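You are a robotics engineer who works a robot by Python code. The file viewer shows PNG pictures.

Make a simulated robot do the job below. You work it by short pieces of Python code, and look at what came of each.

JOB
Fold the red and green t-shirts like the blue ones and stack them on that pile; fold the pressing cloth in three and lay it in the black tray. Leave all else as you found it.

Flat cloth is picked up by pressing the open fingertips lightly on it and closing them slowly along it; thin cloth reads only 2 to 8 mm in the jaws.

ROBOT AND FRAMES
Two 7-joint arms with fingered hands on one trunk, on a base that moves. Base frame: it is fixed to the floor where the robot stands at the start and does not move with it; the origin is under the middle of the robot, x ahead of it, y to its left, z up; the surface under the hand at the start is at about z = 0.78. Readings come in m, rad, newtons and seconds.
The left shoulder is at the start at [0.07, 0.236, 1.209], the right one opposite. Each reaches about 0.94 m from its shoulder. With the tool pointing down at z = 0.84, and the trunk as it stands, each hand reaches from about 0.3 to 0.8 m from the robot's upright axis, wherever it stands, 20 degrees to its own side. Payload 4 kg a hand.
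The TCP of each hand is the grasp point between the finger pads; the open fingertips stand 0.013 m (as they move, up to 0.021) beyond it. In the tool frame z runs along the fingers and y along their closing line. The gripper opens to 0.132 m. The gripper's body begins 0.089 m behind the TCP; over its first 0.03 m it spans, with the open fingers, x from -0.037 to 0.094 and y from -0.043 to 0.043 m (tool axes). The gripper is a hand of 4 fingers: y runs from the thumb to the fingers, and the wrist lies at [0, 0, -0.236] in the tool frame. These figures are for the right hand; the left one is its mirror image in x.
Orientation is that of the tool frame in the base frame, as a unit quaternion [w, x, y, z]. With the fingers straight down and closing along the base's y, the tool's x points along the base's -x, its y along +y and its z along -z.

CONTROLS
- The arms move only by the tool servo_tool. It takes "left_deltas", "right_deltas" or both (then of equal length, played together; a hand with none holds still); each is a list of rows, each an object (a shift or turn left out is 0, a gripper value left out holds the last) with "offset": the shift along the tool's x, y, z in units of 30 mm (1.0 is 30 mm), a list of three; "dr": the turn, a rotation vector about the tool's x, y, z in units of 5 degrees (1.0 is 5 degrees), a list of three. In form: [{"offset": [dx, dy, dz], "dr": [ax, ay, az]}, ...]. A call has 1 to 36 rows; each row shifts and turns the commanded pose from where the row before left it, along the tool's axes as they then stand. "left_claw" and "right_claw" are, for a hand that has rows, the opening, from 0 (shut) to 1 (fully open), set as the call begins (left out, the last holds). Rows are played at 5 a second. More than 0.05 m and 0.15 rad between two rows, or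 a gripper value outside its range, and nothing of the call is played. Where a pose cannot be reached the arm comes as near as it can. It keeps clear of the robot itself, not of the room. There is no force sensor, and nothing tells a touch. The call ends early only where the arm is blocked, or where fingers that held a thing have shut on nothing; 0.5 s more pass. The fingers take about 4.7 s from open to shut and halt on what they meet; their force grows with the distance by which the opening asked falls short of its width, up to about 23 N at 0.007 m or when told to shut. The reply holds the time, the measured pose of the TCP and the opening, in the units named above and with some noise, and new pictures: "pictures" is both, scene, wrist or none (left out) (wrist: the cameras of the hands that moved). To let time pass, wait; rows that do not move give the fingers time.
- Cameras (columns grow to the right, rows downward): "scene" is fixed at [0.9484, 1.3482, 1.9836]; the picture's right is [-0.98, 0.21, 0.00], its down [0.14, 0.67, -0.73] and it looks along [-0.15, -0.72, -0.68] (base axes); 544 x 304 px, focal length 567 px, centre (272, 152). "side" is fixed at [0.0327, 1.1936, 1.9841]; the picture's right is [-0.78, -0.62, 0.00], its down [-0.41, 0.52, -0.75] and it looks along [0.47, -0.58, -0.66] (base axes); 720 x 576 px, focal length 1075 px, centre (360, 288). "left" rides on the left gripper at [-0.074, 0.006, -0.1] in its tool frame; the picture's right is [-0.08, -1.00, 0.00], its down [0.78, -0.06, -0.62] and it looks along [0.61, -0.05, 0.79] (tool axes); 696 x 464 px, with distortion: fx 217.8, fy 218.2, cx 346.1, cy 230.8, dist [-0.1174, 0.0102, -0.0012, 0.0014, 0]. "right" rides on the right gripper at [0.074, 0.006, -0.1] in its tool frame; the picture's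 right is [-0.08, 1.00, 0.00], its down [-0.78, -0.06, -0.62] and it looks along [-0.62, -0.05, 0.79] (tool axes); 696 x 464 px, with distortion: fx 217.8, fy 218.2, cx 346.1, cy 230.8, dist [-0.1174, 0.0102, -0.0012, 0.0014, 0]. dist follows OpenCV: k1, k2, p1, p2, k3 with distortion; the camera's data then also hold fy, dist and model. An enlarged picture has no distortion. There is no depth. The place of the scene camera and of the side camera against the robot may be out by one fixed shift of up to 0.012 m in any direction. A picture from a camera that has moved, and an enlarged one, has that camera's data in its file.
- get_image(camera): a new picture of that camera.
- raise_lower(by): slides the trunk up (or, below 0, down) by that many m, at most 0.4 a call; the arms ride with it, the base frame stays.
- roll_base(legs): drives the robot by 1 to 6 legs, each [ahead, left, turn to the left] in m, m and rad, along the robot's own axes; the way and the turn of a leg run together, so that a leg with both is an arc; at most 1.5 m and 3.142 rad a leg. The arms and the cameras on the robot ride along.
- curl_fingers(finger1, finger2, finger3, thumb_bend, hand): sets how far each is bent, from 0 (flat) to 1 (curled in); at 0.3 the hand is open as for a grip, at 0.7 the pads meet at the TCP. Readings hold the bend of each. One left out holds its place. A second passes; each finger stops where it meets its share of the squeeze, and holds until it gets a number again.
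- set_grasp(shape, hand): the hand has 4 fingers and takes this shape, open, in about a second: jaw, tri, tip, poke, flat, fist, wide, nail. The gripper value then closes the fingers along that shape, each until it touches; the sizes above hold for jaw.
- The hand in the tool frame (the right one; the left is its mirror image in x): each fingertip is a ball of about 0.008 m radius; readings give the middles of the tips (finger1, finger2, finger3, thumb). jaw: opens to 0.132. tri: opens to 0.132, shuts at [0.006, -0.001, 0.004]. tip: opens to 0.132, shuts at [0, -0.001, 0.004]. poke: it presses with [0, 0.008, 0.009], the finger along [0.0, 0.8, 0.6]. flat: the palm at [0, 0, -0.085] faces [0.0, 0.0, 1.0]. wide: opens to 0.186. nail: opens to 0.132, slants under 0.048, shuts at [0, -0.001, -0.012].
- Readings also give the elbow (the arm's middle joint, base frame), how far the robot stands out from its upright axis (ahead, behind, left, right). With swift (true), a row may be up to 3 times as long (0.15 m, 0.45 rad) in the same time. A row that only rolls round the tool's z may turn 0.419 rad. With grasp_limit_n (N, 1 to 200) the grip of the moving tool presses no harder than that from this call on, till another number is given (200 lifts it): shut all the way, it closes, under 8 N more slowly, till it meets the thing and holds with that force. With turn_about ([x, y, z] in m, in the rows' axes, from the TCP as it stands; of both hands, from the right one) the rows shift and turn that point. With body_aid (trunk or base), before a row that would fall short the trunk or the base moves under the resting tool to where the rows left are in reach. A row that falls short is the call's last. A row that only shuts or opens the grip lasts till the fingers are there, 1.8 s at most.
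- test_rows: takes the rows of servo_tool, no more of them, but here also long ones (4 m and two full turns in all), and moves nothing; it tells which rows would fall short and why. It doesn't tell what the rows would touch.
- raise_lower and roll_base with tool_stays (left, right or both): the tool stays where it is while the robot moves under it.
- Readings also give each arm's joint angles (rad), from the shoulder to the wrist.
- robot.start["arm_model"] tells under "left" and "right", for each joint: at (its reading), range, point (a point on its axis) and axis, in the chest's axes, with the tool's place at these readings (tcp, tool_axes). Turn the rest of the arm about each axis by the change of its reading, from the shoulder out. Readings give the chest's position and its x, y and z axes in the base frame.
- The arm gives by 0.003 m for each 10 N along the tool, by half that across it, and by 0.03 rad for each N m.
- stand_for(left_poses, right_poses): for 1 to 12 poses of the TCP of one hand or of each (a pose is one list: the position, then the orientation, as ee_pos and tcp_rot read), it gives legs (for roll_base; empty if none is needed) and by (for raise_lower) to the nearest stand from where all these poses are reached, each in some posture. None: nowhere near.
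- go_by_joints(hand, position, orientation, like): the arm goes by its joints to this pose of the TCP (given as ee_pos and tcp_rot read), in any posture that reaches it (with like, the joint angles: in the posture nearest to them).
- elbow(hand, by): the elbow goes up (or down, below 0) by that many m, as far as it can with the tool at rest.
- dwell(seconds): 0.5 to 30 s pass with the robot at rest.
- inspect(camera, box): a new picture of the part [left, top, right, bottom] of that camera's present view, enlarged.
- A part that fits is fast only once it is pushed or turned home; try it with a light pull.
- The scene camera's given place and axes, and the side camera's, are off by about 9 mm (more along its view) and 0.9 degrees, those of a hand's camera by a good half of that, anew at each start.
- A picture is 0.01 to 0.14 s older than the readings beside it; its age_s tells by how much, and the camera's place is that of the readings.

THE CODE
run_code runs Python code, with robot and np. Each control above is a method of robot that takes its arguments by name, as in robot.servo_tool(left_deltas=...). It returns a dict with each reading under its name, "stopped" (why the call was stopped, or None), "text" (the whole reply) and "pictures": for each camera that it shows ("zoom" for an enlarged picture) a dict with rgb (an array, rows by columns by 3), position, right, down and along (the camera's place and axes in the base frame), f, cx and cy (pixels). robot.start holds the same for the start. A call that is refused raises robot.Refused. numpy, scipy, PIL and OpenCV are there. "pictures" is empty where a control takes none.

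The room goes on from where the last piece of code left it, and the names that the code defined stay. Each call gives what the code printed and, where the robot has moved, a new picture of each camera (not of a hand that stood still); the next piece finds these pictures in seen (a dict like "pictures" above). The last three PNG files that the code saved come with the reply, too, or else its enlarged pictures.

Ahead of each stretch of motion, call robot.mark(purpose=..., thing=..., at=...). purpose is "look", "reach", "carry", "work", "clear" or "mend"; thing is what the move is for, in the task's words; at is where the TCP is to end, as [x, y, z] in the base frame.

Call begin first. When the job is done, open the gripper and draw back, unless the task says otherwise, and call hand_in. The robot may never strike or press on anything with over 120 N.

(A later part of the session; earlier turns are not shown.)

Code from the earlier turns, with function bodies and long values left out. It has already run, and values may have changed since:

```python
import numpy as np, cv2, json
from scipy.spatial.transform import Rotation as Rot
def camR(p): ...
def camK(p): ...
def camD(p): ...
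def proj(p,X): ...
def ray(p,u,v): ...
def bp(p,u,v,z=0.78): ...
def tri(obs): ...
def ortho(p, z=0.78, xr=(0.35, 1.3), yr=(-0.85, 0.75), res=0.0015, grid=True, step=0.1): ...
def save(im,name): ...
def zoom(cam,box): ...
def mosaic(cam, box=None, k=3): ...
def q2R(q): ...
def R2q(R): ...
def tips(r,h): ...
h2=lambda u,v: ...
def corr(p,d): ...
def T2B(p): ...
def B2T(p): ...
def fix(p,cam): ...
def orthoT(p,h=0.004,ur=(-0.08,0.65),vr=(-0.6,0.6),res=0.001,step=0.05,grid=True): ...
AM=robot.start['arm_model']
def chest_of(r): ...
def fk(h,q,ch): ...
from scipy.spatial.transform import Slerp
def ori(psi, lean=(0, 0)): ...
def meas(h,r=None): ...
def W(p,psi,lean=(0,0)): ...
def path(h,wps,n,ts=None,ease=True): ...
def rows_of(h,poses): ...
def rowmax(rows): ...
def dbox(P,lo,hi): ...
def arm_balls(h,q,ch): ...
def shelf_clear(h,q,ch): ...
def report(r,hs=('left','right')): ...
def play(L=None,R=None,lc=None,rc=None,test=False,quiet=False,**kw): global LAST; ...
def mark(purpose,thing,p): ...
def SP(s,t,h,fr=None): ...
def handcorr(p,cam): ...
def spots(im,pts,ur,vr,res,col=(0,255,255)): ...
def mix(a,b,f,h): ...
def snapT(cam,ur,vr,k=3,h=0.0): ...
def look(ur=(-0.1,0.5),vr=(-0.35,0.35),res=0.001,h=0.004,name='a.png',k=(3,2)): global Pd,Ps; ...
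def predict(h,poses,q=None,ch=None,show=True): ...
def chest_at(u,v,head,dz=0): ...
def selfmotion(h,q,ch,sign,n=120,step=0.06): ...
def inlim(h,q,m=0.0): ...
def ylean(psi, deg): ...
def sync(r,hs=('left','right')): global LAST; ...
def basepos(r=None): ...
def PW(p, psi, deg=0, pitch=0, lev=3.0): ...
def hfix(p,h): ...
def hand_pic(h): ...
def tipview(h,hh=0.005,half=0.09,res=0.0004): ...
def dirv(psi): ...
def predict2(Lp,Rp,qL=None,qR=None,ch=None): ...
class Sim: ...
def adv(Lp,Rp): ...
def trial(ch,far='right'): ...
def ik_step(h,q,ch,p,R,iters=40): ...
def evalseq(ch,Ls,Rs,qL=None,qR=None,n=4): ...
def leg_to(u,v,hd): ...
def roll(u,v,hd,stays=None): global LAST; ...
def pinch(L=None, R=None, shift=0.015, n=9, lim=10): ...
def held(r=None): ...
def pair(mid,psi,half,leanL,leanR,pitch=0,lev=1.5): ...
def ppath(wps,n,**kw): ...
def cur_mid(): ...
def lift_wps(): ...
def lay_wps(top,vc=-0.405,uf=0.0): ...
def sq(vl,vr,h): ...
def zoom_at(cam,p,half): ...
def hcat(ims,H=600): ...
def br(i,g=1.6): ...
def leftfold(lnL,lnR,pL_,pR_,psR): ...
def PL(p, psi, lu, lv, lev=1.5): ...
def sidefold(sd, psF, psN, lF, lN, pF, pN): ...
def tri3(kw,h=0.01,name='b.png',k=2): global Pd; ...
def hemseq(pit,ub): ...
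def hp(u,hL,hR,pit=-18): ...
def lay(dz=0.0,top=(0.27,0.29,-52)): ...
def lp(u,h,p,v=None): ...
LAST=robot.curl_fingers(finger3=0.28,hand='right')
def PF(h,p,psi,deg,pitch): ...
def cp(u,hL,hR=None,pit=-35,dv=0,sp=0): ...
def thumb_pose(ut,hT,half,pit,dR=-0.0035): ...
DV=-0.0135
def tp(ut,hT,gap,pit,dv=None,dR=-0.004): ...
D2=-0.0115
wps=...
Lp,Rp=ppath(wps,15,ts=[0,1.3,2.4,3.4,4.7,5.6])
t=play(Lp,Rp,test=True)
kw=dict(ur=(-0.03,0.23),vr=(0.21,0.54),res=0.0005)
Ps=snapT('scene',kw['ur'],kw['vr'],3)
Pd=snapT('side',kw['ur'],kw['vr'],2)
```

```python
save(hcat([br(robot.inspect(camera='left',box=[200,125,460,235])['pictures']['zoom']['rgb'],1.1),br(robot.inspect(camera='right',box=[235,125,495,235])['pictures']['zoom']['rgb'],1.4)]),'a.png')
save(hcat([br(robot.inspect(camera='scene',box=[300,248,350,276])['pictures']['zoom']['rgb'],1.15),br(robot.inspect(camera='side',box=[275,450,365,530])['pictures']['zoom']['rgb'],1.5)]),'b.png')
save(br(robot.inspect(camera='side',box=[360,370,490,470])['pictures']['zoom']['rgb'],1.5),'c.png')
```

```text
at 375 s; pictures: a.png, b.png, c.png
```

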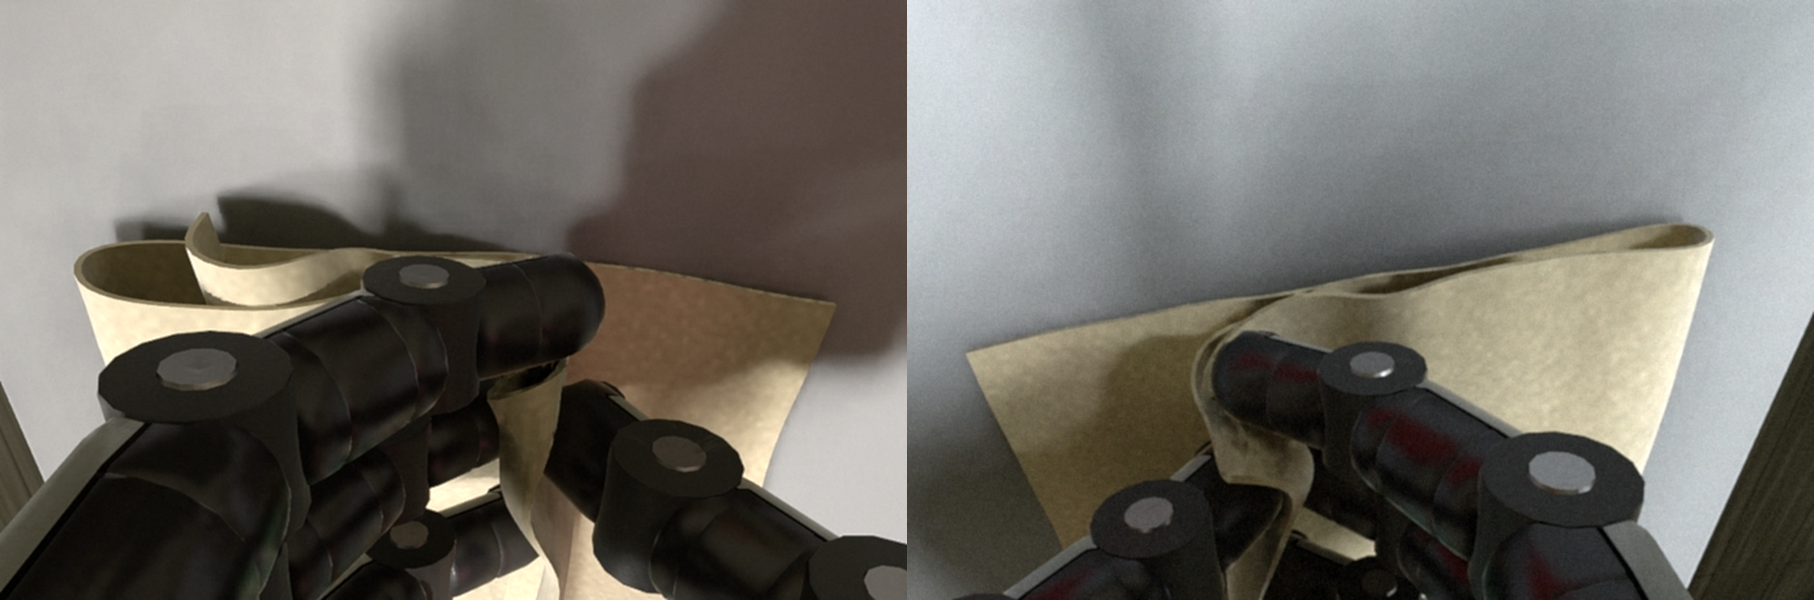

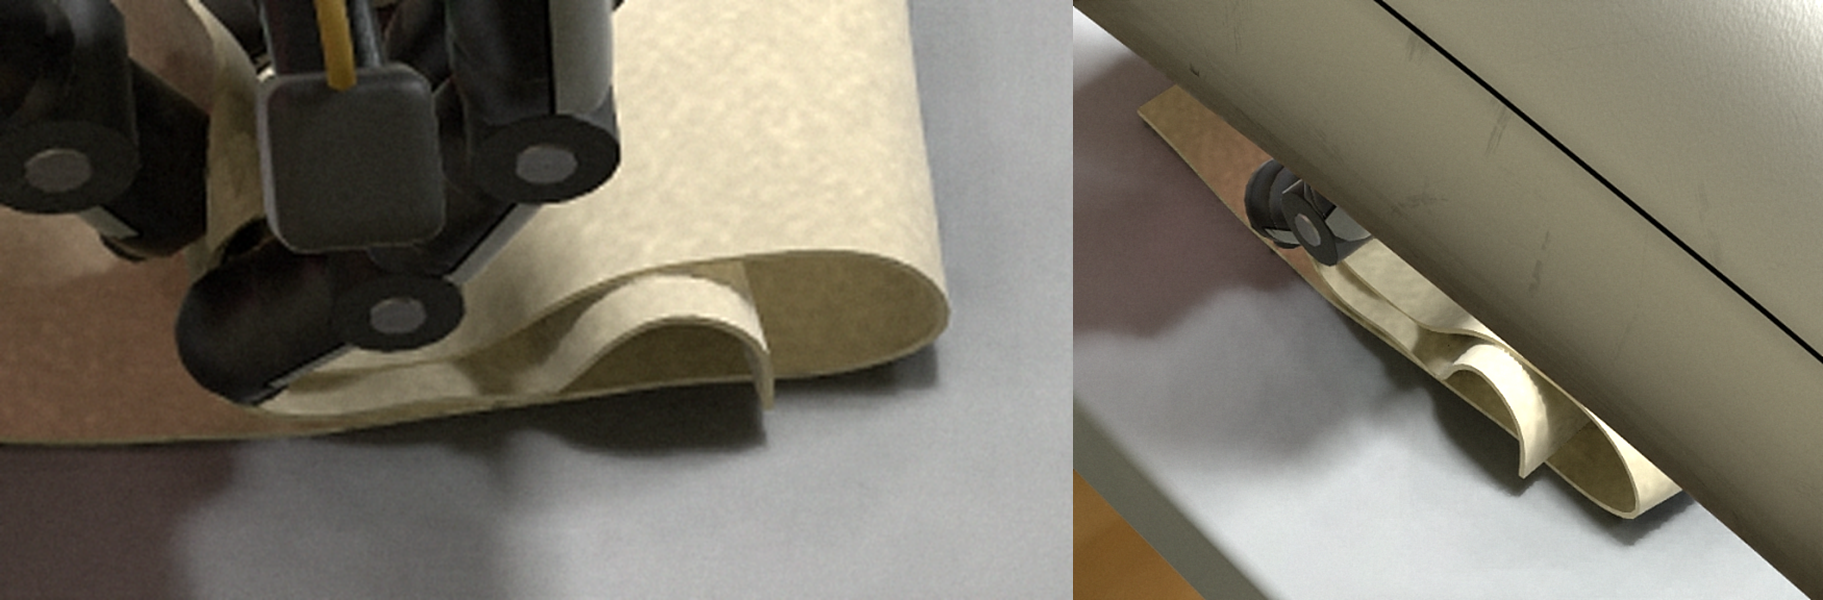

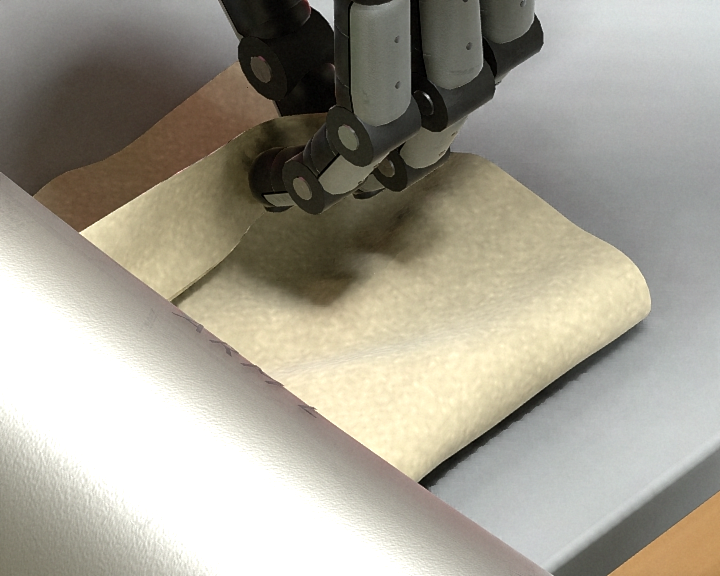

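```python
mark('clear','pressing cloth second fold',[0.16,0.372,0.06])
wps=[cp(0.137,0.030,None,7,D2),cp(0.170,0.034,None,5,D2),cp(0.176,0.06,None,2,D2)]
Lp,Rp=ppath(wps,11,ts=[0,4,8.5,11],ease=False)
predict2(Lp,Rp)
t=play(Lp,Rp,test=True)
assert 'every row' in t['text']
r=play(Lp,Rp,lc=0.045,rc=0.045,quiet=True)
mark('reach','pressing cloth packet',[0.107,0.372,0.06])
Lp=path('left',[PW([0.15,0.435,0.085],215,0,0,0),PW([0.108,0.372,0.06],269,0,0,0)],14,ts=[0,1,2.5])
Rp=path('right',[PW([0.15,0.22,0.085],180,-5,-4,0),PW([0.11,0.185,0.10],180,-7,-12,0)],14,ts=[0,1,2.5])
predict2(Lp,Rp)
t=play(Lp,Rp,test=True)
assert 'every row' in t['text']
r=play(Lp,Rp,lc=0.12)
Ps=snapT('scene',kw['ur'],kw['vr'],3)
save(np.hstack([orthoT(Ps,0.004,**kw),orthoT(hand_pic('left'),0.004,**kw)]),'a.png')
save(br(robot.inspect(camera='scene',box=[270,180,370,280])['pictures']['zoom']['rgb'],1.1),'b.png')
```

```text
arm-arm 0.073 @2 | shelf L 0.075 @11 R 0.074 @9 | ikerr 0.000 0.000 [ 1.73  0.11 -2.19  1.03 -1.1   0.49 -0.59] [ 1.7   0.17 -2.12  1.03 -1.16  0.42 -0.66]
[array([0.014, 0.021]), array([0.014, 0.021])]
every row is in reach
left fingertips at the last pose, as now bent (base frame): [[0.737, 0.517, 0.839], [0.724, 0.496, 0.835], [0.728, 0.472, 0.84], [0.741, 0.493, 0.84]]
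right fingertips at the last pose, as now bent (base frame): [[0.696, 0.264, 0.835], [0.69, 0.288, 0.833], [0.702, 0.309, 0.837], [0.707, 0.285, 0.837]]
arm-arm 0.074 @1 | shelf L 0.076 @1 R 0.077 @1 | ikerr 0.000 0.000 [ 1.64  0.02 -1.89  1.18 -1.3   0.18  1.16] [ 1.84  0.73 -2.03  1.8  -1.05  0.01 -0.5 ]
[array([0.013, 0.132]), array([0.014, 0.025])]
every row is in reach
left fingertips at the last pose, as now bent (base frame): [[0.616, 0.377, 0.836], [0.638, 0.372, 0.835], [0.661, 0.368, 0.836], [0.649, 0.434, 0.837]]
right fingertips at the last pose, as now bent (base frame): [[0.582, 0.2, 0.867], [0.586, 0.223, 0.871], [0.59, 0.245, 0.873], [0.645, 0.211, 0.884]]
left tcp [0.1083 0.372  0.0641] err [ 0.3  1.  -0.1] 0.3deg gap 0.1196 tips h [59.8 58.8 58.6 59.5] shelf 0.148
    q [1.696, 0.014, -1.974, 1.22, -1.236, 0.253, 1.206] elbow [-0.053  0.596  0.461]
right tcp [0.1086 0.1838 0.1046] err [ 0.4 -0.7  0.7] 0.3deg gap 0.0434 tips h [ 90.2  94.1  96.  107.3] shelf 0.189
    q [1.861, 0.73, -2.042, 1.813, -1.047, 0.016, -0.492] elbow [-0.132 -0.061  0.495]
at 382 s; pictures: scene, right, left, side, a.png, b.png
```

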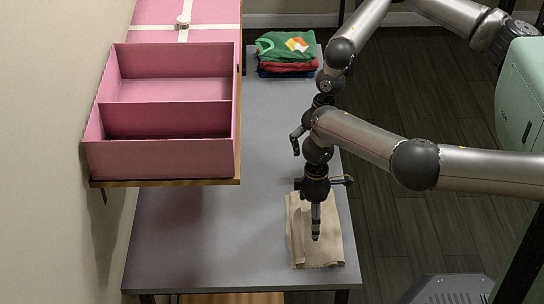

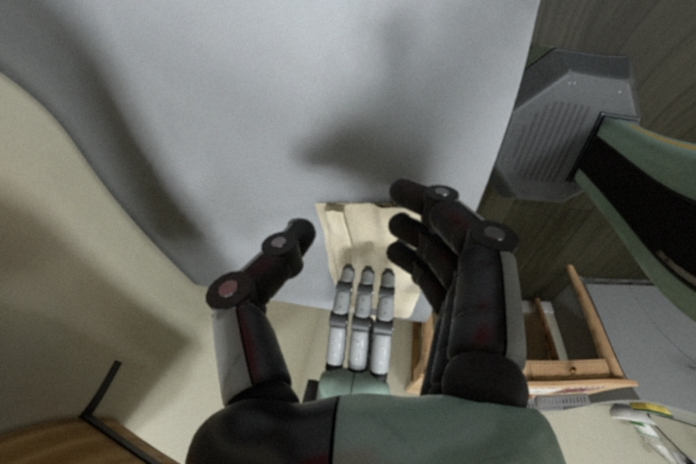

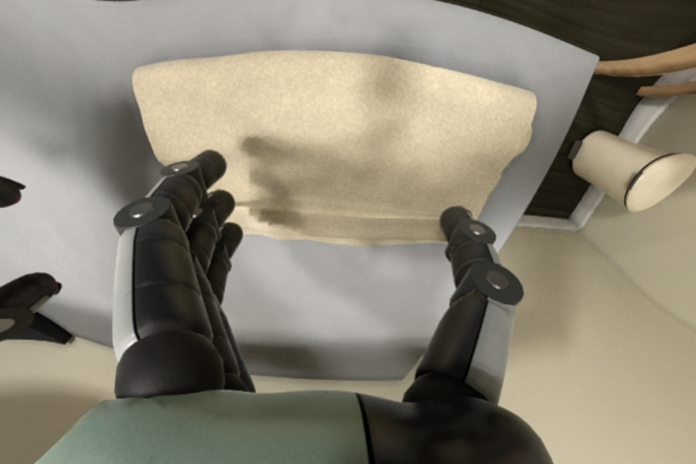

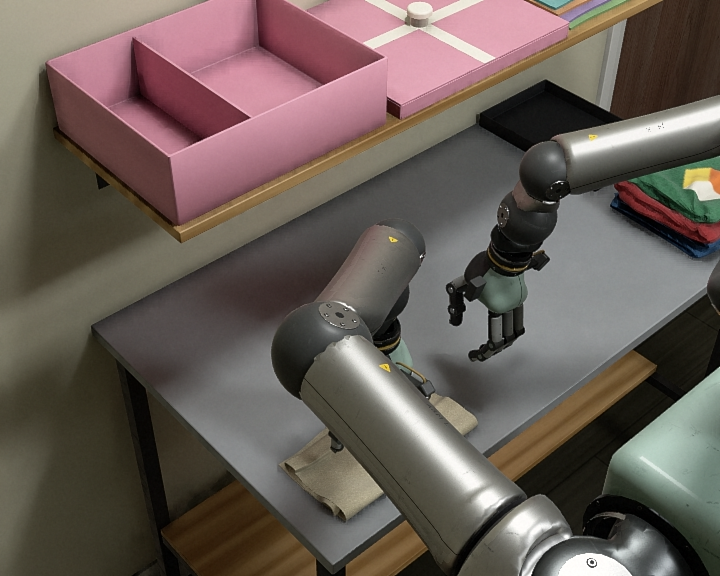

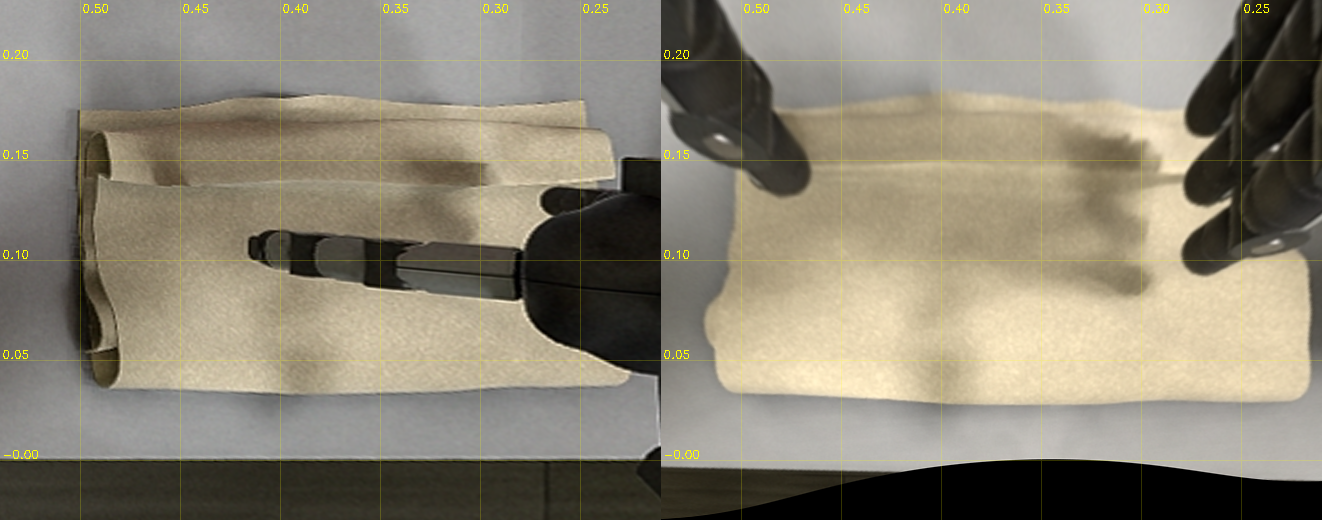

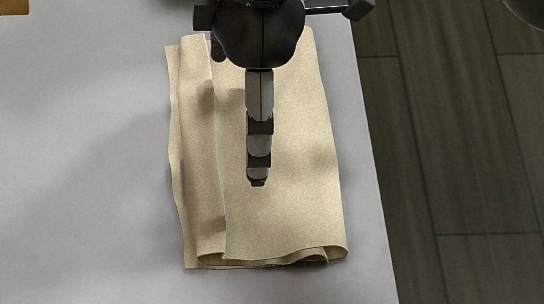

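```python
c0=np.array([0.104,0.372,0.0135])
mark('reach','pressing cloth packet',c0)
Lp=path('left',[PW(c0,270,0,0,0)],5)
r=play(Lp,None)
mark('work','pressing cloth packet',[0.083,0.372,0.0135])
Lp=path('left',[PW([0.125,0.372,0.0135],235,0,0,0),PW([0.138,0.372,0.0135],180,0,0,0),PW([0.122,0.372,0.013],125,0,0,0),PW([0.080,0.372,0.0128],88.5,0,0,0)],26,ts=[0,35,90,145,185])
predict2(Lp,None)
t=play(Lp,None,test=True)
assert 'every row' in t['text']
r=play(Lp,None)
Ps=snapT('scene',kw['ur'],kw['vr'],3)
save(np.hstack([orthoT(Ps,0.004,**kw),orthoT(hand_pic('right'),0.004,**kw)]),'a.png')
```

```text
left tcp [0.1047 0.3718 0.0196] err [0.7 0.8 1.9] 0.4deg gap 0.1196 tips h [15.7 14.9 14.9 16.4] shelf 0.155
    q [1.614, 0.009, -1.995, 1.19, -1.182, 0.19, 1.215] elbow [-0.052  0.595  0.432]
arm-arm 0.087 @26 | shelf L 0.138 @12 R 0.190 @1 | ikerr 0.000 0.000 [ 1.86 -0.11 -2.42  1.4  -0.73  0.41 -1.6 ] [ 1.86  0.73 -2.04  1.81 -1.04  0.01 -0.49]
[array([0.01 , 0.135])]
every row is in reach
left fingertips at the last pose, as now bent (base frame): [[0.651, 0.471, 0.789], [0.629, 0.475, 0.789], [0.606, 0.479, 0.789], [0.603, 0.339, 0.791]]
left tcp [0.0821 0.3737 0.0192] err [2.1 0.7 2.2] 0.3deg gap 0.1202 tips h [15.1 14.1 14.  14.7] shelf 0.187
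    q [1.773, -0.033, -2.25, 1.374, -0.927, 0.319, -1.714] elbow [-0.058  0.584  0.481]
at 389 s; pictures: scene, left, side, a.png
```

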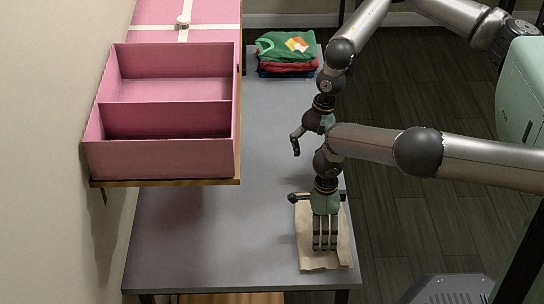

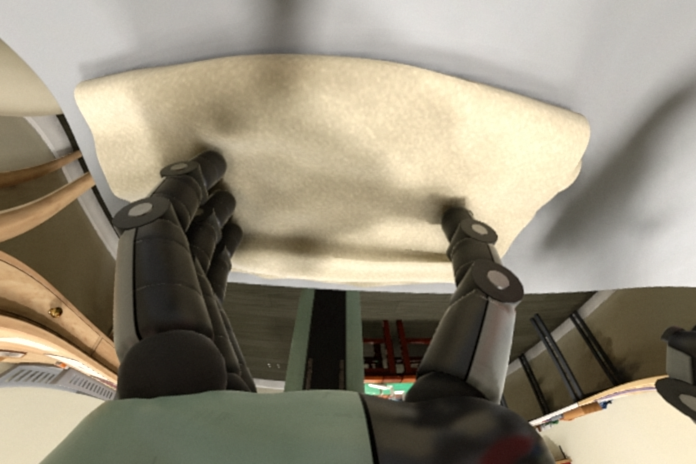

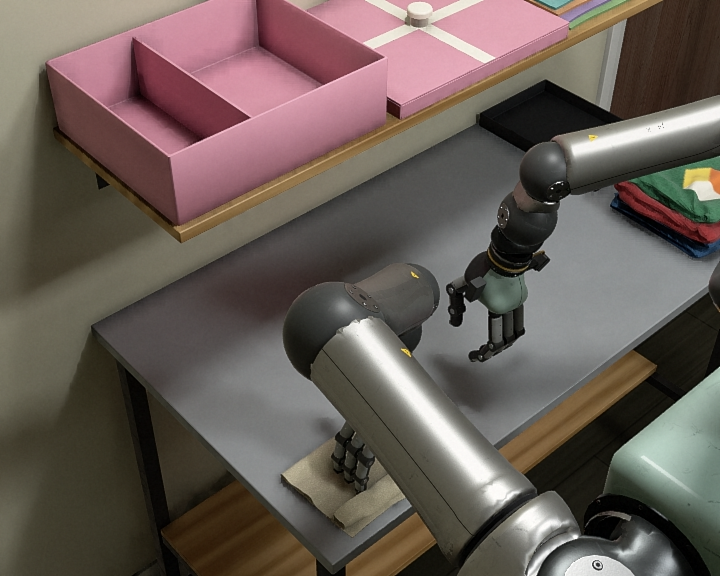

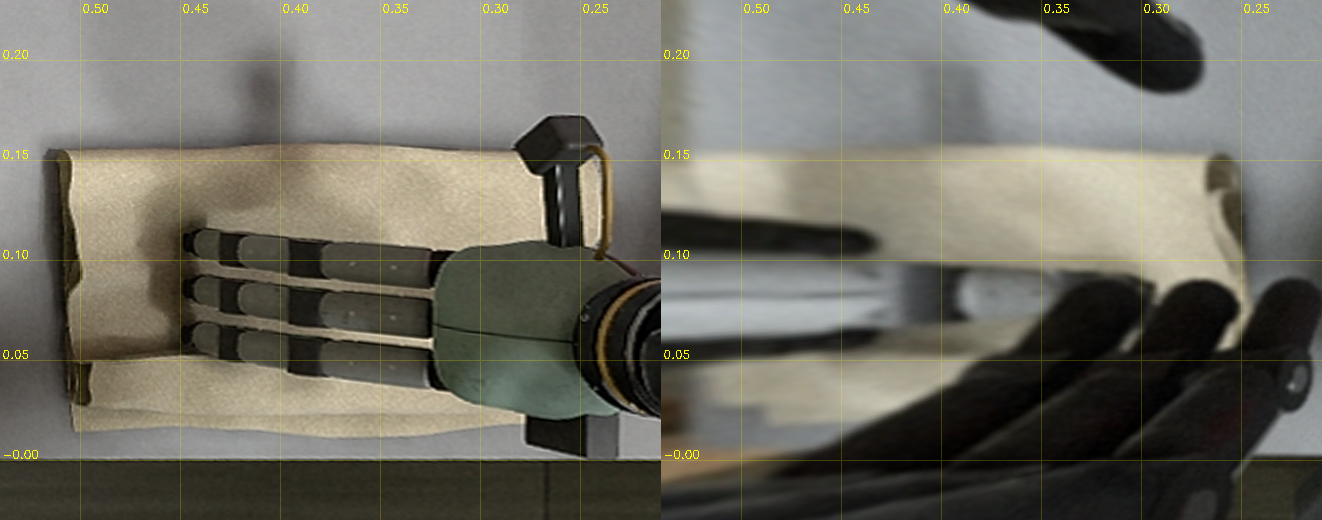

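```python
z=robot.inspect(camera='side',box=[465,65,675,205])['pictures']['zoom']; Zt=fix(z,'side')
kt=dict(ur=(0.24,0.62),vr=(-0.58,-0.30),res=0.0006)
save(np.hstack([br(orthoT(Zt,0.032,**kt),2.8),br(orthoT(Zt,0.003,**kt),2.8)]),'a.png')
import itertools,time
q0L=np.array([1.84,0.5,-2.06,2.0,-0.97,-0.4,0.0]); q0R=q0L.copy()
UC=0.4375; HS=0.085
def trayseq(lL,lR,pit,hs=HS):
    P=[(-0.46,0.175),(-0.485,0.13),(-0.40,0.055),(-0.34,0.09)]
    return [PW([UC+hs,v,h],90,lL,pit,0) for v,h in P],[PW([UC-hs,v,h],90,lR,pit,0) for v,h in P]
def pile_clear(h,q,ch):
    B=arm_balls(h,q,ch); P=B2T(B[:,:3])
    return float((np.minimum(dbox(P,[0.02,-0.51,0],[0.26,-0.30,0.11]),dbox(P,[0,-0.55,-0.1],[0.6,0.55,0.0]))-B[:,3]).min())
t0=time.time(); res=[]
for vb,hd,dz,(lL,lR),pit in itertools.product((-0.2,-0.08,0.04),(-30,-45),(0,-0.12),((-20,-20),(-30,-28),(-40,-36)),(-30,-48)):
    Ls,Rs=trayseq(lL,lR,pit)
    e=evalseq(chest_at(-0.32,vb,hd,dz),Ls,Rs,q0L,q0R,n=2)
    res.append((min(e[1]/4,e[2],e[3])-5*e[0],vb,hd,dz,lL,lR,pit,np.round(e,3)))
res.sort(key=lambda x:-x[0]); print(time.time()-t0)
for x in res[:16]: print(np.round(x[0],3),x[1:])
```

```text
3.086366891860962
-0.059 (-0.08, -30, -0.12, -40, -36, -30, array([ 0.   , -0.228, -0.052, -0.014]))
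-0.403 (-0.08, -30, 0, -40, -36, -30, array([ 0.07 , -0.195, -0.052, -0.005]))
-0.483 (0.04, -30, 0, -40, -36, -48, array([ 0.079, -0.355, -0.024,  0.001]))
-0.509 (-0.2, -30, 0, -40, -36, -30, array([ 0.091,  0.02 , -0.052,  0.019]))
-0.521 (-0.08, -30, -0.12, -40, -36, -48, array([ 0.096, -0.066, -0.041,  0.003]))
-0.551 (0.04, -30, 0, -30, -28, -48, array([ 0.09 , -0.395, -0.036, -0.009]))
-0.604 (0.04, -30, 0, -20, -20, -48, array([ 0.105, -0.311, -0.052, -0.014]))
-0.671 (-0.08, -30, 0, -30, -28, -30, array([ 0.124, -0.179, -0.052, -0.009]))
-0.673 (-0.2, -30, 0, -30, -28, -30, array([ 0.124,  0.003, -0.052,  0.03 ]))
-0.708 (-0.08, -30, -0.12, -30, -28, -30, array([ 0.131, -0.204, -0.052, -0.018]))
-0.709 (0.04, -45, -0.12, -40, -36, -48, array([ 0.133, -0.179, -0.037,  0.066]))
-0.777 (-0.08, -45, 0, -40, -36, -30, array([ 0.145, -0.018, -0.052,  0.055]))
-0.804 (-0.08, -45, -0.12, -40, -36, -30, array([ 0.15 , -0.083, -0.052,  0.084]))
-0.866 (0.04, -45, -0.12, -40, -36, -30, array([ 0.161, -0.237, -0.052,  0.023]))
-0.976 (-0.2, -30, -0.12, -40, -36, -30, array([ 0.185,  0.02 , -0.052,  0.016]))
-0.997 (-0.08, -30, -0.12, -30, -28, -48, array([ 0.183, -0.336, -0.043,  0.057]))
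at 389 s; pictures: a.png
```

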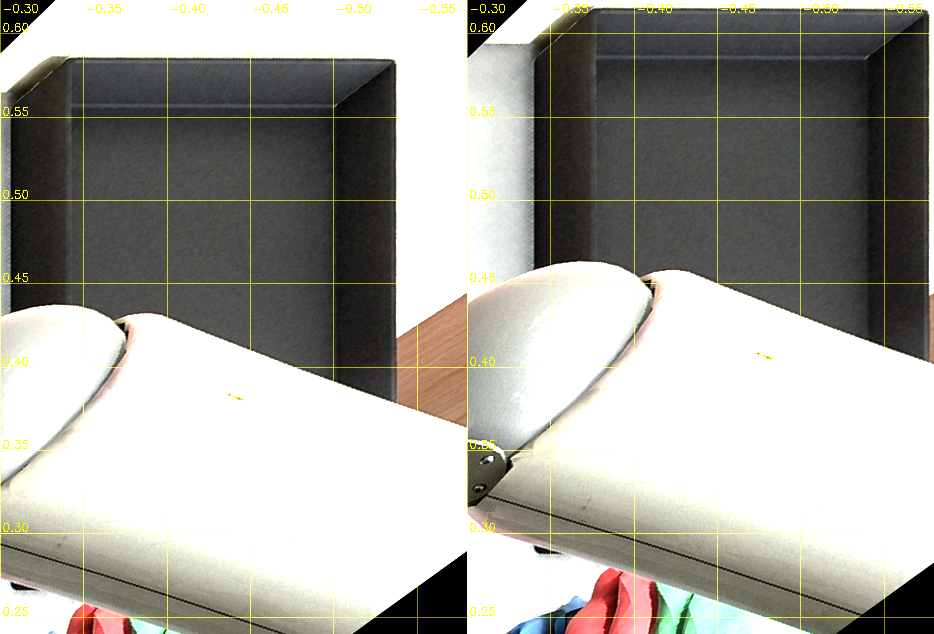

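```python
def solve(h,ch,pose,q):
    q=np.array(q); p0,R0=fk(h,q,ch)[:2]; S=Slerp([0,1],Rot.from_matrix([R0,pose[1]]))
    for t in np.linspace(0,1,7)[1:]: q,e=ik_step(h,q,ch,p0*(1-t)+pose[0]*t,S(t).as_matrix(),12)
    q,e=ik_step(h,q,ch,*pose,30); return q,e
def marg(h,q):
    lo,hi=np.array(AM[h]['range']).T; mg=np.minimum(q-lo,hi-q); mg[3]=min(mg[3],q[3]-0.45); return mg.min(),int(mg.argmin())+1
for vb,hd,dz in [(-0.15,-30,0),(-0.15,-30,-0.15),(-0.25,-20,-0.15),(-0.05,-40,-0.15)]:
    ch=chest_at(-0.31,vb,hd,dz); print('base',vb,hd,dz)
    for h,u in (('left',UC+HS),('right',UC-HS)):
        for ln,pit in ((-35,-35),(-50,-25),(-50,-40),(-62,-25),(-62,-10)):
            o=[]
            for v,hh in ((-0.47,0.17),(-0.40,0.055)):
                q,e=solve(h,ch,PW([u,v,hh],90,ln,pit,0),q0L); o.append('e%.3f m%.2f j%d sh%.3f'%(e,*marg(h,q),shelf_clear(h,q,ch)))
            print('  ',h,ln,pit,' | '.join(o))
```

```text
base -0.15 -30 0
   left -35 -35 e0.000 m0.18 j3 sh-0.052 | e0.000 m0.16 j3 sh-0.040
   left -50 -25 e0.000 m0.14 j3 sh-0.052 | e0.000 m0.14 j3 sh-0.019
   left -50 -40 e0.000 m0.15 j3 sh-0.052 | e0.000 m0.15 j3 sh-0.012
   left -62 -25 e0.000 m0.14 j3 sh-0.037 | e0.000 m0.14 j3 sh0.007
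   left -62 -10 e0.000 m0.15 j3 sh-0.024 | e0.000 m0.13 j3 sh0.023
   right -35 -35 e0.000 m0.10 j2 sh0.010 | e0.000 m0.02 j2 sh0.049
   right -50 -25 e0.000 m0.41 j2 sh0.043 | e0.000 m0.24 j2 sh0.100
   right -50 -40 e0.000 m0.14 j2 sh0.040 | e0.000 m0.02 j2 sh0.092
   right -62 -25 e0.000 m0.51 j2 sh0.063 | e0.000 m0.32 j2 sh0.157
   right -62 -10 e0.000 m0.71 j3 sh0.062 | e0.000 m0.53 j2 sh0.172
base -0.15 -30 -0.15
   left -35 -35 e0.000 m0.27 j3 sh-0.052 | e0.000 m0.19 j3 sh-0.012
   left -50 -25 e0.000 m0.19 j3 sh-0.052 | e0.000 m0.15 j3 sh0.000
   left -50 -40 e0.000 m0.20 j3 sh-0.046 | e0.000 m0.16 j3 sh0.009
   left -62 -25 e0.000 m0.15 j3 sh-0.022 | e0.000 m0.15 j3 sh0.020
   left -62 -10 e0.000 m0.14 j3 sh-0.010 | e0.000 m0.14 j3 sh0.037
   right -35 -35 e0.000 m0.07 j2 sh0.011 | e0.057 m0.02 j2 sh0.035
   right -50 -25 e0.000 m0.23 j5 sh0.043 | e0.000 m0.24 j2 sh0.100
   right -50 -40 e0.000 m0.07 j5 sh0.054 | e0.023 m0.02 j2 sh0.082
   right -62 -25 e0.000 m0.31 j5 sh0.063 | e0.000 m0.32 j2 sh0.140
   right -62 -10 e0.000 m0.66 j5 sh0.062 | e0.000 m0.58 j2 sh0.171
base -0.25 -20 -0.15
   left -35 -35 e0.000 m0.30 j3 sh-0.052 | e0.000 m0.20 j3 sh-0.004
   left -50 -25 e0.000 m0.21 j3 sh-0.052 | e0.000 m0.15 j3 sh0.012
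   left -50 -40 e0.000 m0.22 j3 sh-0.037 | e0.000 m0.16 j3 sh0.028
   left -62 -25 e0.000 m0.16 j3 sh-0.021 | e0.000 m0.15 j3 sh0.035
   left -62 -10 e0.000 m0.16 j3 sh-0.013 | e0.000 m0.13 j3 sh0.038
   right -35 -35 e0.000 m0.05 j5 sh0.011 | e0.094 m0.02 j2 sh0.032
   right -50 -25 e0.000 m0.10 j5 sh0.043 | e0.000 m0.07 j5 sh0.101
   right -50 -40 e0.000 m0.03 j2 sh0.055 | e0.102 m0.02 j2 sh0.076
   right -62 -25 e0.000 m0.06 j5 sh0.063 | e0.000 m0.03 j5 sh0.139
   right -62 -10 e0.000 m0.36 j5 sh0.062 | e0.000 m0.42 j5 sh0.146
base -0.05 -40 -0.15
   left -35 -35 e0.000 m0.22 j3 sh-0.052 | e0.000 m0.19 j3 sh-0.018
   left -50 -25 e0.000 m0.17 j3 sh-0.052 | e0.000 m0.15 j3 sh-0.000
   left -50 -40 e0.000 m0.18 j3 sh-0.050 | e0.000 m0.15 j3 sh-0.001
   left -62 -25 e0.000 m0.14 j3 sh-0.020 | e0.000 m0.14 j3 sh0.016
   left -62 -10 e0.000 m0.14 j3 sh-0.004 | e0.000 m0.14 j3 sh0.045
   right -35 -35 e0.038 m-0.02 j4 sh0.013 | e0.045 m0.02 j2 sh0.059
   right -50 -25 e0.000 m0.35 j2 sh0.043 | e0.000 m0.25 j2 sh0.117
   right -50 -40 e0.000 m0.13 j2 sh0.055 | e0.000 m0.02 j2 sh0.099
   right -62 -25 e0.000 m0.48 j2 sh0.063 | e0.000 m0.36 j2 sh0.167
   right -62 -10 e0.000 m0.64 j2 sh0.062 | e0.000 m0.54 j2 sh0.172
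at 389 s; pictures: none, as the robot has not moved
```

```python
def selfmotion(h,ch,pose,q,step=0.08,n=40):
    lo,hi=np.array(AM[h]['range']).T; out=[]
    for sg in (1,-1):
        qq=q.copy(); prev=None
        for i in range(n):
            p0,R0,pts,axs=fk(h,qq,ch); J=np.vstack([np.cross(axs,p0-pts).T,axs.T*0.3]); nv=np.linalg.svd(J)[2][-1]
            nv=nv*(sg*np.sign(nv[2]) if prev is None else np.sign(nv@prev)); prev=nv; qq=qq+step*nv
            for _ in range(3):
                p0,R0,pts,axs=fk(h,qq,ch); e=np.r_[pose[0]-p0,Rot.from_matrix(pose[1]@R0.T).as_rotvec()*0.3]
                J=np.vstack([np.cross(axs,p0-pts).T,axs.T*0.3]); qq=qq+np.linalg.pinv(J)@e
            if np.any(qq<lo+0.03) or np.any(qq>hi-0.03): break
            out.append(qq.copy())
    return out
def best(h,ch,pose):
    q,e=solve(h,ch,pose,q0L)
    if e>0.002: return None
    c=[q]+selfmotion(h,ch,pose,q); sc=[min(shelf_clear(h,x,ch),pile_clear2(h,x,ch),marg(h,x)[0]/2) for x in c]; i=int(np.argmax(sc))
    return sc[i],c[i],B2T(fk(h,c[i],ch)[2][3])[2],B2T(fk(h,q,ch)[2][3])[2]
def pile_clear2(h,q,ch):
    B=arm_balls(h,q,ch)[:27]; P=B2T(B[:,:3])
    return float((np.minimum(dbox(P,[0.02,-0.51,0],[0.26,-0.30,0.11]),dbox(P,[0,-0.55,-0.1],[0.6,0.55,0.0]))-B[:,3]).min())
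for vb,hd,dz in [(-0.2,-25,0),(-0.2,-25,-0.15),(-0.1,-35,-0.15),(-0.2,-25,-0.28)]:
    ch=chest_at(-0.33,vb,hd,dz); print('base',vb,hd,dz)
    for ln,pit in ((-35,-45),(-50,-30),(-50,-45),(-62,-25)):
        o=[]
        for v,hh in ((-0.47,0.165),(-0.40,0.055)):
            b=best('left',ch,PW([UC+0.08,v,hh],90,ln,pit,0)); o.append('none' if b is None else 'sc%.3f elb%.2f(%.2f) q%s'%(b[0],b[2],b[3],b[1].round(1)))
        print('  ',ln,pit,' | '.join(o))
```

```text
base -0.2 -25 0
   -35 -45 sc-0.044 elb0.35(0.45) q[ 1.3  0.3 -1.   0.7 -0.7 -0.1 -2.9] | sc0.033 elb0.30(0.38) q[ 1.1  0.4 -1.2  0.7 -0.5  0.1 -2.9]
   -50 -30 sc-0.026 elb0.33(0.48) q[ 1.2  0.4 -1.1  1.  -0.5 -0.5 -2.9] | sc0.055 elb0.30(0.41) q[ 1.1  0.5 -1.4  1.1 -0.3 -0.4 -2.9]
   -50 -45 sc-0.009 elb0.33(0.45) q[ 1.2  0.5 -1.2  1.  -0.4 -0.2 -2.9] | sc0.062 elb0.30(0.38) q[ 1.1  0.5 -1.5  1.  -0.1  0.  -2.9]
   -62 -25 sc0.008 elb0.33(0.47) q[ 1.2  0.4 -1.4  1.1 -0.2 -0.7 -3. ] | sc0.034 elb0.35(0.40) q[ 1.3  0.4 -2.   1.1 -0.  -0.6 -2.6]
base -0.2 -25 -0.15
   -35 -45 sc-0.036 elb0.27(0.38) q[ 1.5  0.3 -0.8  0.7 -1.  -0.2 -2.9] | sc0.067 elb0.20(0.34) q[ 1.2  0.5 -1.   1.  -0.8 -0.1 -2.9]
   -50 -30 sc-0.019 elb0.22(0.42) q[ 1.3  0.3 -0.8  1.  -0.8 -0.7 -3. ] | sc0.080 elb0.19(0.37) q[ 1.2  0.6 -1.1  1.2 -0.7 -0.5 -2.8]
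   -50 -45 sc0.002 elb0.23(0.39) q[ 1.3  0.4 -1.   1.1 -0.7 -0.3 -2.9] | sc0.070 elb0.27(0.34) q[ 1.6  0.7 -1.8  1.2 -0.2 -0.  -2.5]
   -62 -25 sc0.015 elb0.22(0.42) q[ 1.3  0.4 -1.1  1.2 -0.6 -0.8 -3. ] | sc0.034 elb0.36(0.36) q[ 1.9  0.4 -2.4  1.4 -0.2 -0.5 -2. ]
base -0.1 -35 -0.15
   -35 -45 sc-0.031 elb0.27(0.38) q[ 1.5  0.3 -0.8  0.6 -0.9 -0.3 -3. ] | sc0.072 elb0.19(0.34) q[ 1.2  0.6 -0.9  1.  -0.8 -0.2 -2.8]
   -50 -30 sc-0.017 elb0.23(0.40) q[ 1.4  0.3 -0.8  0.9 -0.8 -0.8 -3. ] | sc0.081 elb0.19(0.36) q[ 1.2  0.6 -1.1  1.2 -0.6 -0.6 -2.8]
   -50 -45 sc0.006 elb0.22(0.39) q[ 1.3  0.5 -0.9  1.  -0.7 -0.4 -3. ] | sc0.070 elb0.25(0.34) q[ 1.5  0.7 -1.6  1.2 -0.3 -0.2 -2.5]
   -62 -25 sc0.016 elb0.23(0.40) q[ 1.4  0.4 -1.1  1.1 -0.5 -0.9 -2.9] | sc0.034 elb0.24(0.36) q[ 1.4  0.6 -1.6  1.3 -0.4 -0.7 -2.6]
base -0.2 -25 -0.28
   -35 -45 sc-0.012 elb0.31(0.30) q[ 2.1  0.2 -2.5  0.8 -0.1  0.6 -1.6] | sc0.069 elb0.14(0.27) q[ 1.5  0.5 -0.9  0.9 -1.1 -0.2 -2.8]
   -50 -30 sc-0.020 elb0.18(0.33) q[ 1.6  0.2 -0.8  0.8 -1.  -0.7 -2.9] | sc0.072 elb0.14(0.30) q[ 1.5  0.6 -1.2  1.2 -0.9 -0.5 -2.6]
   -50 -45 sc0.005 elb0.17(0.31) q[ 1.5  0.3 -0.8  0.9 -1.  -0.4 -3. ] | sc0.070 elb0.28(0.27) q[ 2.1  0.6 -2.4  1.3 -0.1  0.1 -2. ]
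   -62 -25 sc0.016 elb0.15(0.34) q[ 1.5  0.3 -0.9  1.1 -0.9 -0.9 -2.9] | sc0.034 elb0.31(0.31) q[ 2.1  0.4 -2.4  1.4 -0.4 -0.4 -1.9]
at 389 s; pictures: none, as the robot has not moved
```

```python
def PV(p,lean,pitch,psi=180):
    # pitch about the edge direction first, then lean about the closing line
    R0=PW(p,psi,0,pitch,0)[1]; Rl=PW(p,psi,0,0,0)[1].T@PW(p,psi,lean,0,0)[1]; R=R0@Rl
    return (T2B(p)-R@np.array([0,-0.001,0.0042]),R)
def vp(u,v,h,pit,half=0.053,ln=15,dR=0.0): return PV([u,v+half,h],ln,pit),PV([u,v-half,h+dR],-ln,pit)
def hand_balls(pose):
    L=[(0,-0.060,-0.045,0.014),(0,-0.04,-0.09,0.02),(0,-0.009,0.004,0.009)]+[(x,y,z,r) for x in (-0.023,0,0.023) for y,z,r in ((0.052,-0.045,0.012),(0.034,-0.012,0.011),(0.008,0.005,0.009))]
    return np.array([np.r_[pose[0]+pose[1]@np.array(l[:3]),l[3]] for l in L])
def clr(B):
    P=B2T(B[:,:3]); f=lambda a,b:float((dbox(P,a,b)-B[:,3]).min())
    return f([0.293,-0.7,0.355],[0.6,0.54,0.40]),f([0.02,-0.50,0],[0.262,-0.31,0.105]),f([0.6,-2,-1],[0.7,2,2])
VT=-0.44
TP=[(0.24,0.285,-55),(0.40,0.272,-80),(0.525,0.265,-86),(0.525,0.222,-80),(0.46,0.172,-66),(0.39,0.112,-46),(0.35,0.062,-28)]
for bu,dz in ((-0.45,0),(-0.40,0),(-0.40,-0.08)):
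    ch=chest_at(bu,VT,0,dz); q={'left':q0L.copy(),'right':q0R.copy()}; print('base',bu,dz)
    for u,hh,pit in TP:
        w=dict(zip(('left','right'),vp(u,VT,hh,pit))); o=[]
        for h in q: q[h],e=solve(h,ch,w[h],q[h]); o.append((e,*marg(h,q[h]),*clr(np.vstack([arm_balls(h,q[h],ch),hand_balls(w[h])]))))
        A,B=arm_balls('left',q['left'],ch),arm_balls('right',q['right'],ch)
        d=(np.linalg.norm(A[:,None,:3]-B[None,:,:3],axis=2)-A[:,None,3]-B[None,:,3]).min()
        print('  ',(u,hh,pit),np.round(o[0],3),np.round(o[1][3:5],3),'aa %.3f'%d,q['left'].round(2))
```

```text
base -0.45 0
   (0.24, 0.285, -55) [0.    0.559 3.    0.044 0.146 0.347] [0.044 0.147] aa 0.035 [ 2.01  0.56 -2.01  1.92 -0.71 -0.54 -0.47]
   (0.4, 0.272, -80) [0.    0.324 3.    0.003 0.134 0.186] [0.003 0.134] aa 0.035 [ 1.77  0.38 -2.24  1.4   0.1  -0.66 -1.01]
   (0.525, 0.265, -86) [ 0.    -0.072  4.     0.014  0.131  0.06 ] [0.014 0.139] aa 0.035 [ 1.45 -0.01 -2.25  0.38  0.2  -0.2  -0.95]
   (0.525, 0.222, -80) [ 0.003 -0.189  4.     0.043  0.114  0.061] [0.043 0.123] aa 0.036 [ 1.38 -0.05 -2.1   0.26  0.12 -0.08 -1.06]
   (0.46, 0.172, -66) [0.    0.443 4.    0.053 0.095 0.128] [0.053 0.099] aa 0.035 [ 1.53  0.22 -2.06  0.89 -0.12 -0.29 -1.  ]
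   (0.39, 0.112, -46) [0.    0.574 3.    0.06  0.041 0.189] [0.06  0.041] aa 0.035 [ 1.57  0.27 -1.99  1.04 -0.46 -0.18 -0.86]
   (0.35, 0.062, -28) [0.    0.382 4.    0.045 0.004 0.206] [0.046 0.004] aa 0.035 [ 1.54  0.16 -1.98  0.83 -0.7   0.12 -0.82]
base -0.4 0
   (0.24, 0.285, -55) [0.    0.426 4.    0.044 0.146 0.347] [0.044 0.147] aa 0.035 [ 2.05  0.59 -1.99  2.09 -0.81 -0.62 -0.34]
   (0.4, 0.272, -80) [0.    0.293 3.    0.003 0.134 0.186] [0.003 0.134] aa 0.035 [ 1.82  0.45 -2.27  1.62  0.13 -0.8  -1.04]
   (0.525, 0.265, -86) [0.    0.277 3.    0.014 0.131 0.06 ] [0.014 0.139] aa 0.035 [ 1.62  0.2  -2.29  0.94  0.23 -0.5  -1.01]
   (0.525, 0.222, -80) [0.    0.3   3.    0.033 0.113 0.061] [0.033 0.122] aa 0.035 [ 1.58  0.18 -2.27  0.89  0.15 -0.43 -0.96]
   (0.46, 0.172, -66) [0.    0.361 3.    0.049 0.095 0.128] [0.049 0.099] aa 0.035 [ 1.65  0.3  -2.2   1.21 -0.09 -0.46 -0.88]
   (0.39, 0.112, -46) [0.    0.441 3.    0.057 0.041 0.189] [0.057 0.041] aa 0.035 [ 1.68  0.35 -2.12  1.33 -0.42 -0.29 -0.7 ]
   (0.35, 0.062, -28) [0.    0.472 3.    0.039 0.004 0.206] [0.039 0.004] aa 0.035 [ 1.64  0.28 -2.09  1.19 -0.63  0.   -0.63]
base -0.4 -0.08
   (0.24, 0.285, -55) [0.    0.454 4.    0.044 0.146 0.347] [0.044 0.147] aa 0.035 [ 2.18  0.6  -1.9   2.06 -0.94 -0.44 -0.28]
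   (0.4, 0.272, -80) [0.    0.431 3.    0.003 0.134 0.186] [0.003 0.134] aa 0.035 [ 1.93  0.51 -2.13  1.67 -0.11 -0.74 -0.96]
   (0.525, 0.265, -86) [0.    0.377 3.    0.014 0.131 0.06 ] [0.014 0.139] aa 0.035 [ 1.75  0.26 -2.19  1.05  0.1  -0.48 -1.03]
   (0.525, 0.222, -80) [0.    0.397 3.    0.034 0.113 0.061] [0.034 0.122] aa 0.035 [ 1.71  0.25 -2.17  1.02  0.02 -0.42 -0.98]
   (0.46, 0.172, -66) [0.    0.462 3.    0.05  0.095 0.128] [0.05  0.099] aa 0.035 [ 1.77  0.36 -2.1   1.29 -0.25 -0.43 -0.86]
   (0.39, 0.112, -46) [0.    0.534 3.    0.058 0.041 0.189] [0.058 0.041] aa 0.035 [ 1.79  0.39 -2.03  1.39 -0.58 -0.25 -0.68]
   (0.35, 0.062, -28) [0.    0.557 3.    0.042 0.004 0.206] [0.042 0.004] aa 0.035 [ 1.76  0.32 -2.01  1.26 -0.77  0.04 -0.61]
at 389 s; pictures: none, as the robot has not moved
```

```python
names=['meas','tips','basepos','roll','mark','PW','pair','PL','PV','vp','tp','cp','path','ppath','play','pinch','held','cur_mid','predict2','evalseq','chest_at','solve','marg','arm_balls','hand_balls','clr','look','snapT','orthoT','hand_pic','tipview','tri3','tri','fix','hcat','br','save']
look(ur=(-0.08,0.32),vr=(0.1,0.6),res=0.0008)
print(basepos()); print(B2T(meas('left')[0]),B2T(meas('right')[0]))
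print(tips(LAST,'left'))
W=[PW([0.112,0.372,0.0132],110,0,0,0),PW([0.137,0.372,0.0135],135,0,0,0),PW([0.145,0.372,0.0135],158,0,0,0),PW([0.147,0.372,0.0135],178.5,0,0,0)]
Lp=path('left',W,18)
t=play(Lp,None,test=True)
```

```text
[-0.4712  0.3839  0.0627]
[0.0821 0.3737 0.0192] [0.1081 0.1842 0.1043]
[[0.653  0.47   0.7926]
 [0.6304 0.4747 0.7916]
 [0.6082 0.4785 0.7915]
 [0.6059 0.3385 0.7922]]
[array([0.009, 0.099])]
every row is in reach
left fingertips at the last pose, as now bent (base frame): [[0.619, 0.432, 0.79], [0.614, 0.409, 0.79], [0.61, 0.387, 0.79], [0.75, 0.384, 0.791]]
at 389 s; pictures: scene, side, a.png
```

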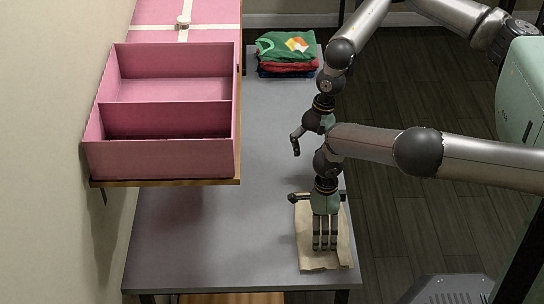

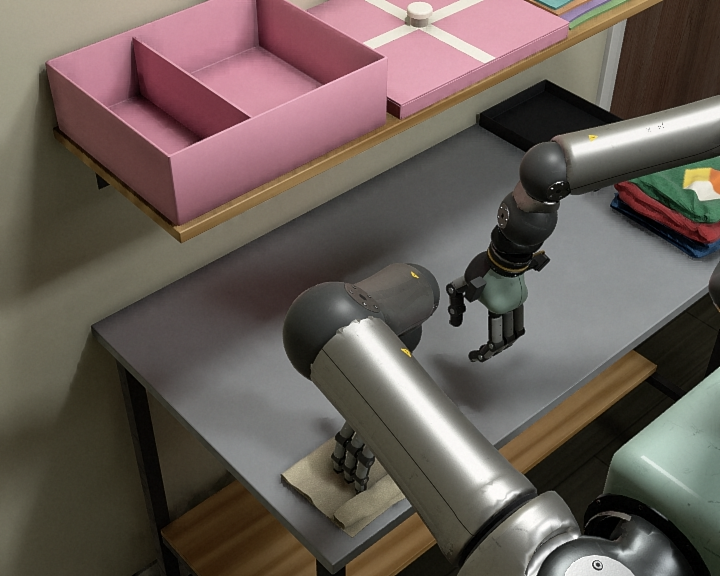

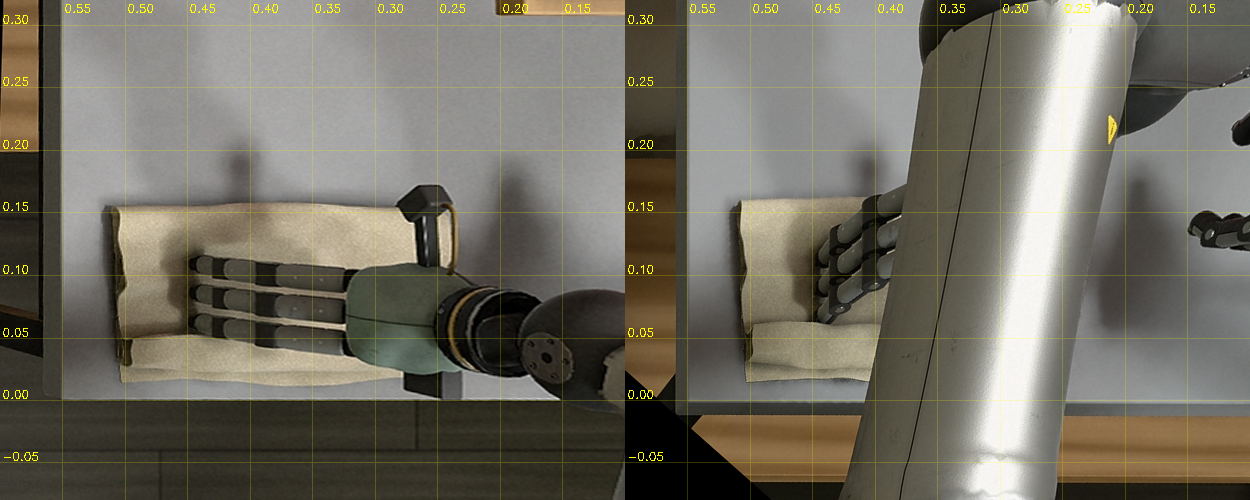

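```python
predict2(Lp,None)
mark('work','pressing cloth',[0.147,0.372,0.0135])
r=play(Lp,None)
print(B2T(tips(LAST,'left')).round(4))
look(ur=(-0.08,0.32),vr=(0.1,0.6),res=0.0008)
save(br(orthoT(hand_pic('left'),0.005,ur=(-0.08,0.32),vr=(0.2,0.55),res=0.0006),1.2),'b.png')
```

```text
arm-arm 0.087 @1 | shelf L 0.114 @18 R 0.191 @1 | ikerr 0.000 0.000 [ 1.56 -0.1  -2.    0.87 -1.22  0.26 -0.58] [ 1.86  0.73 -2.04  1.81 -1.04  0.01 -0.49]
left tcp [0.147  0.373  0.0198] err [1.  1.  2.1] 0.4deg gap 0.1202 tips h [15.7 14.8 14.7 15.2] shelf 0.115
    q [1.562, -0.089, -1.988, 0.883, -1.236, 0.251, -0.585] elbow [-0.057  0.561  0.416]
[[0.0802 0.3982 0.0157]
 [0.0804 0.3753 0.0148]
 [0.0785 0.3527 0.0147]
 [0.2173 0.3712 0.0152]]
at 393 s; pictures: scene, left, side, a.png, b.png
```

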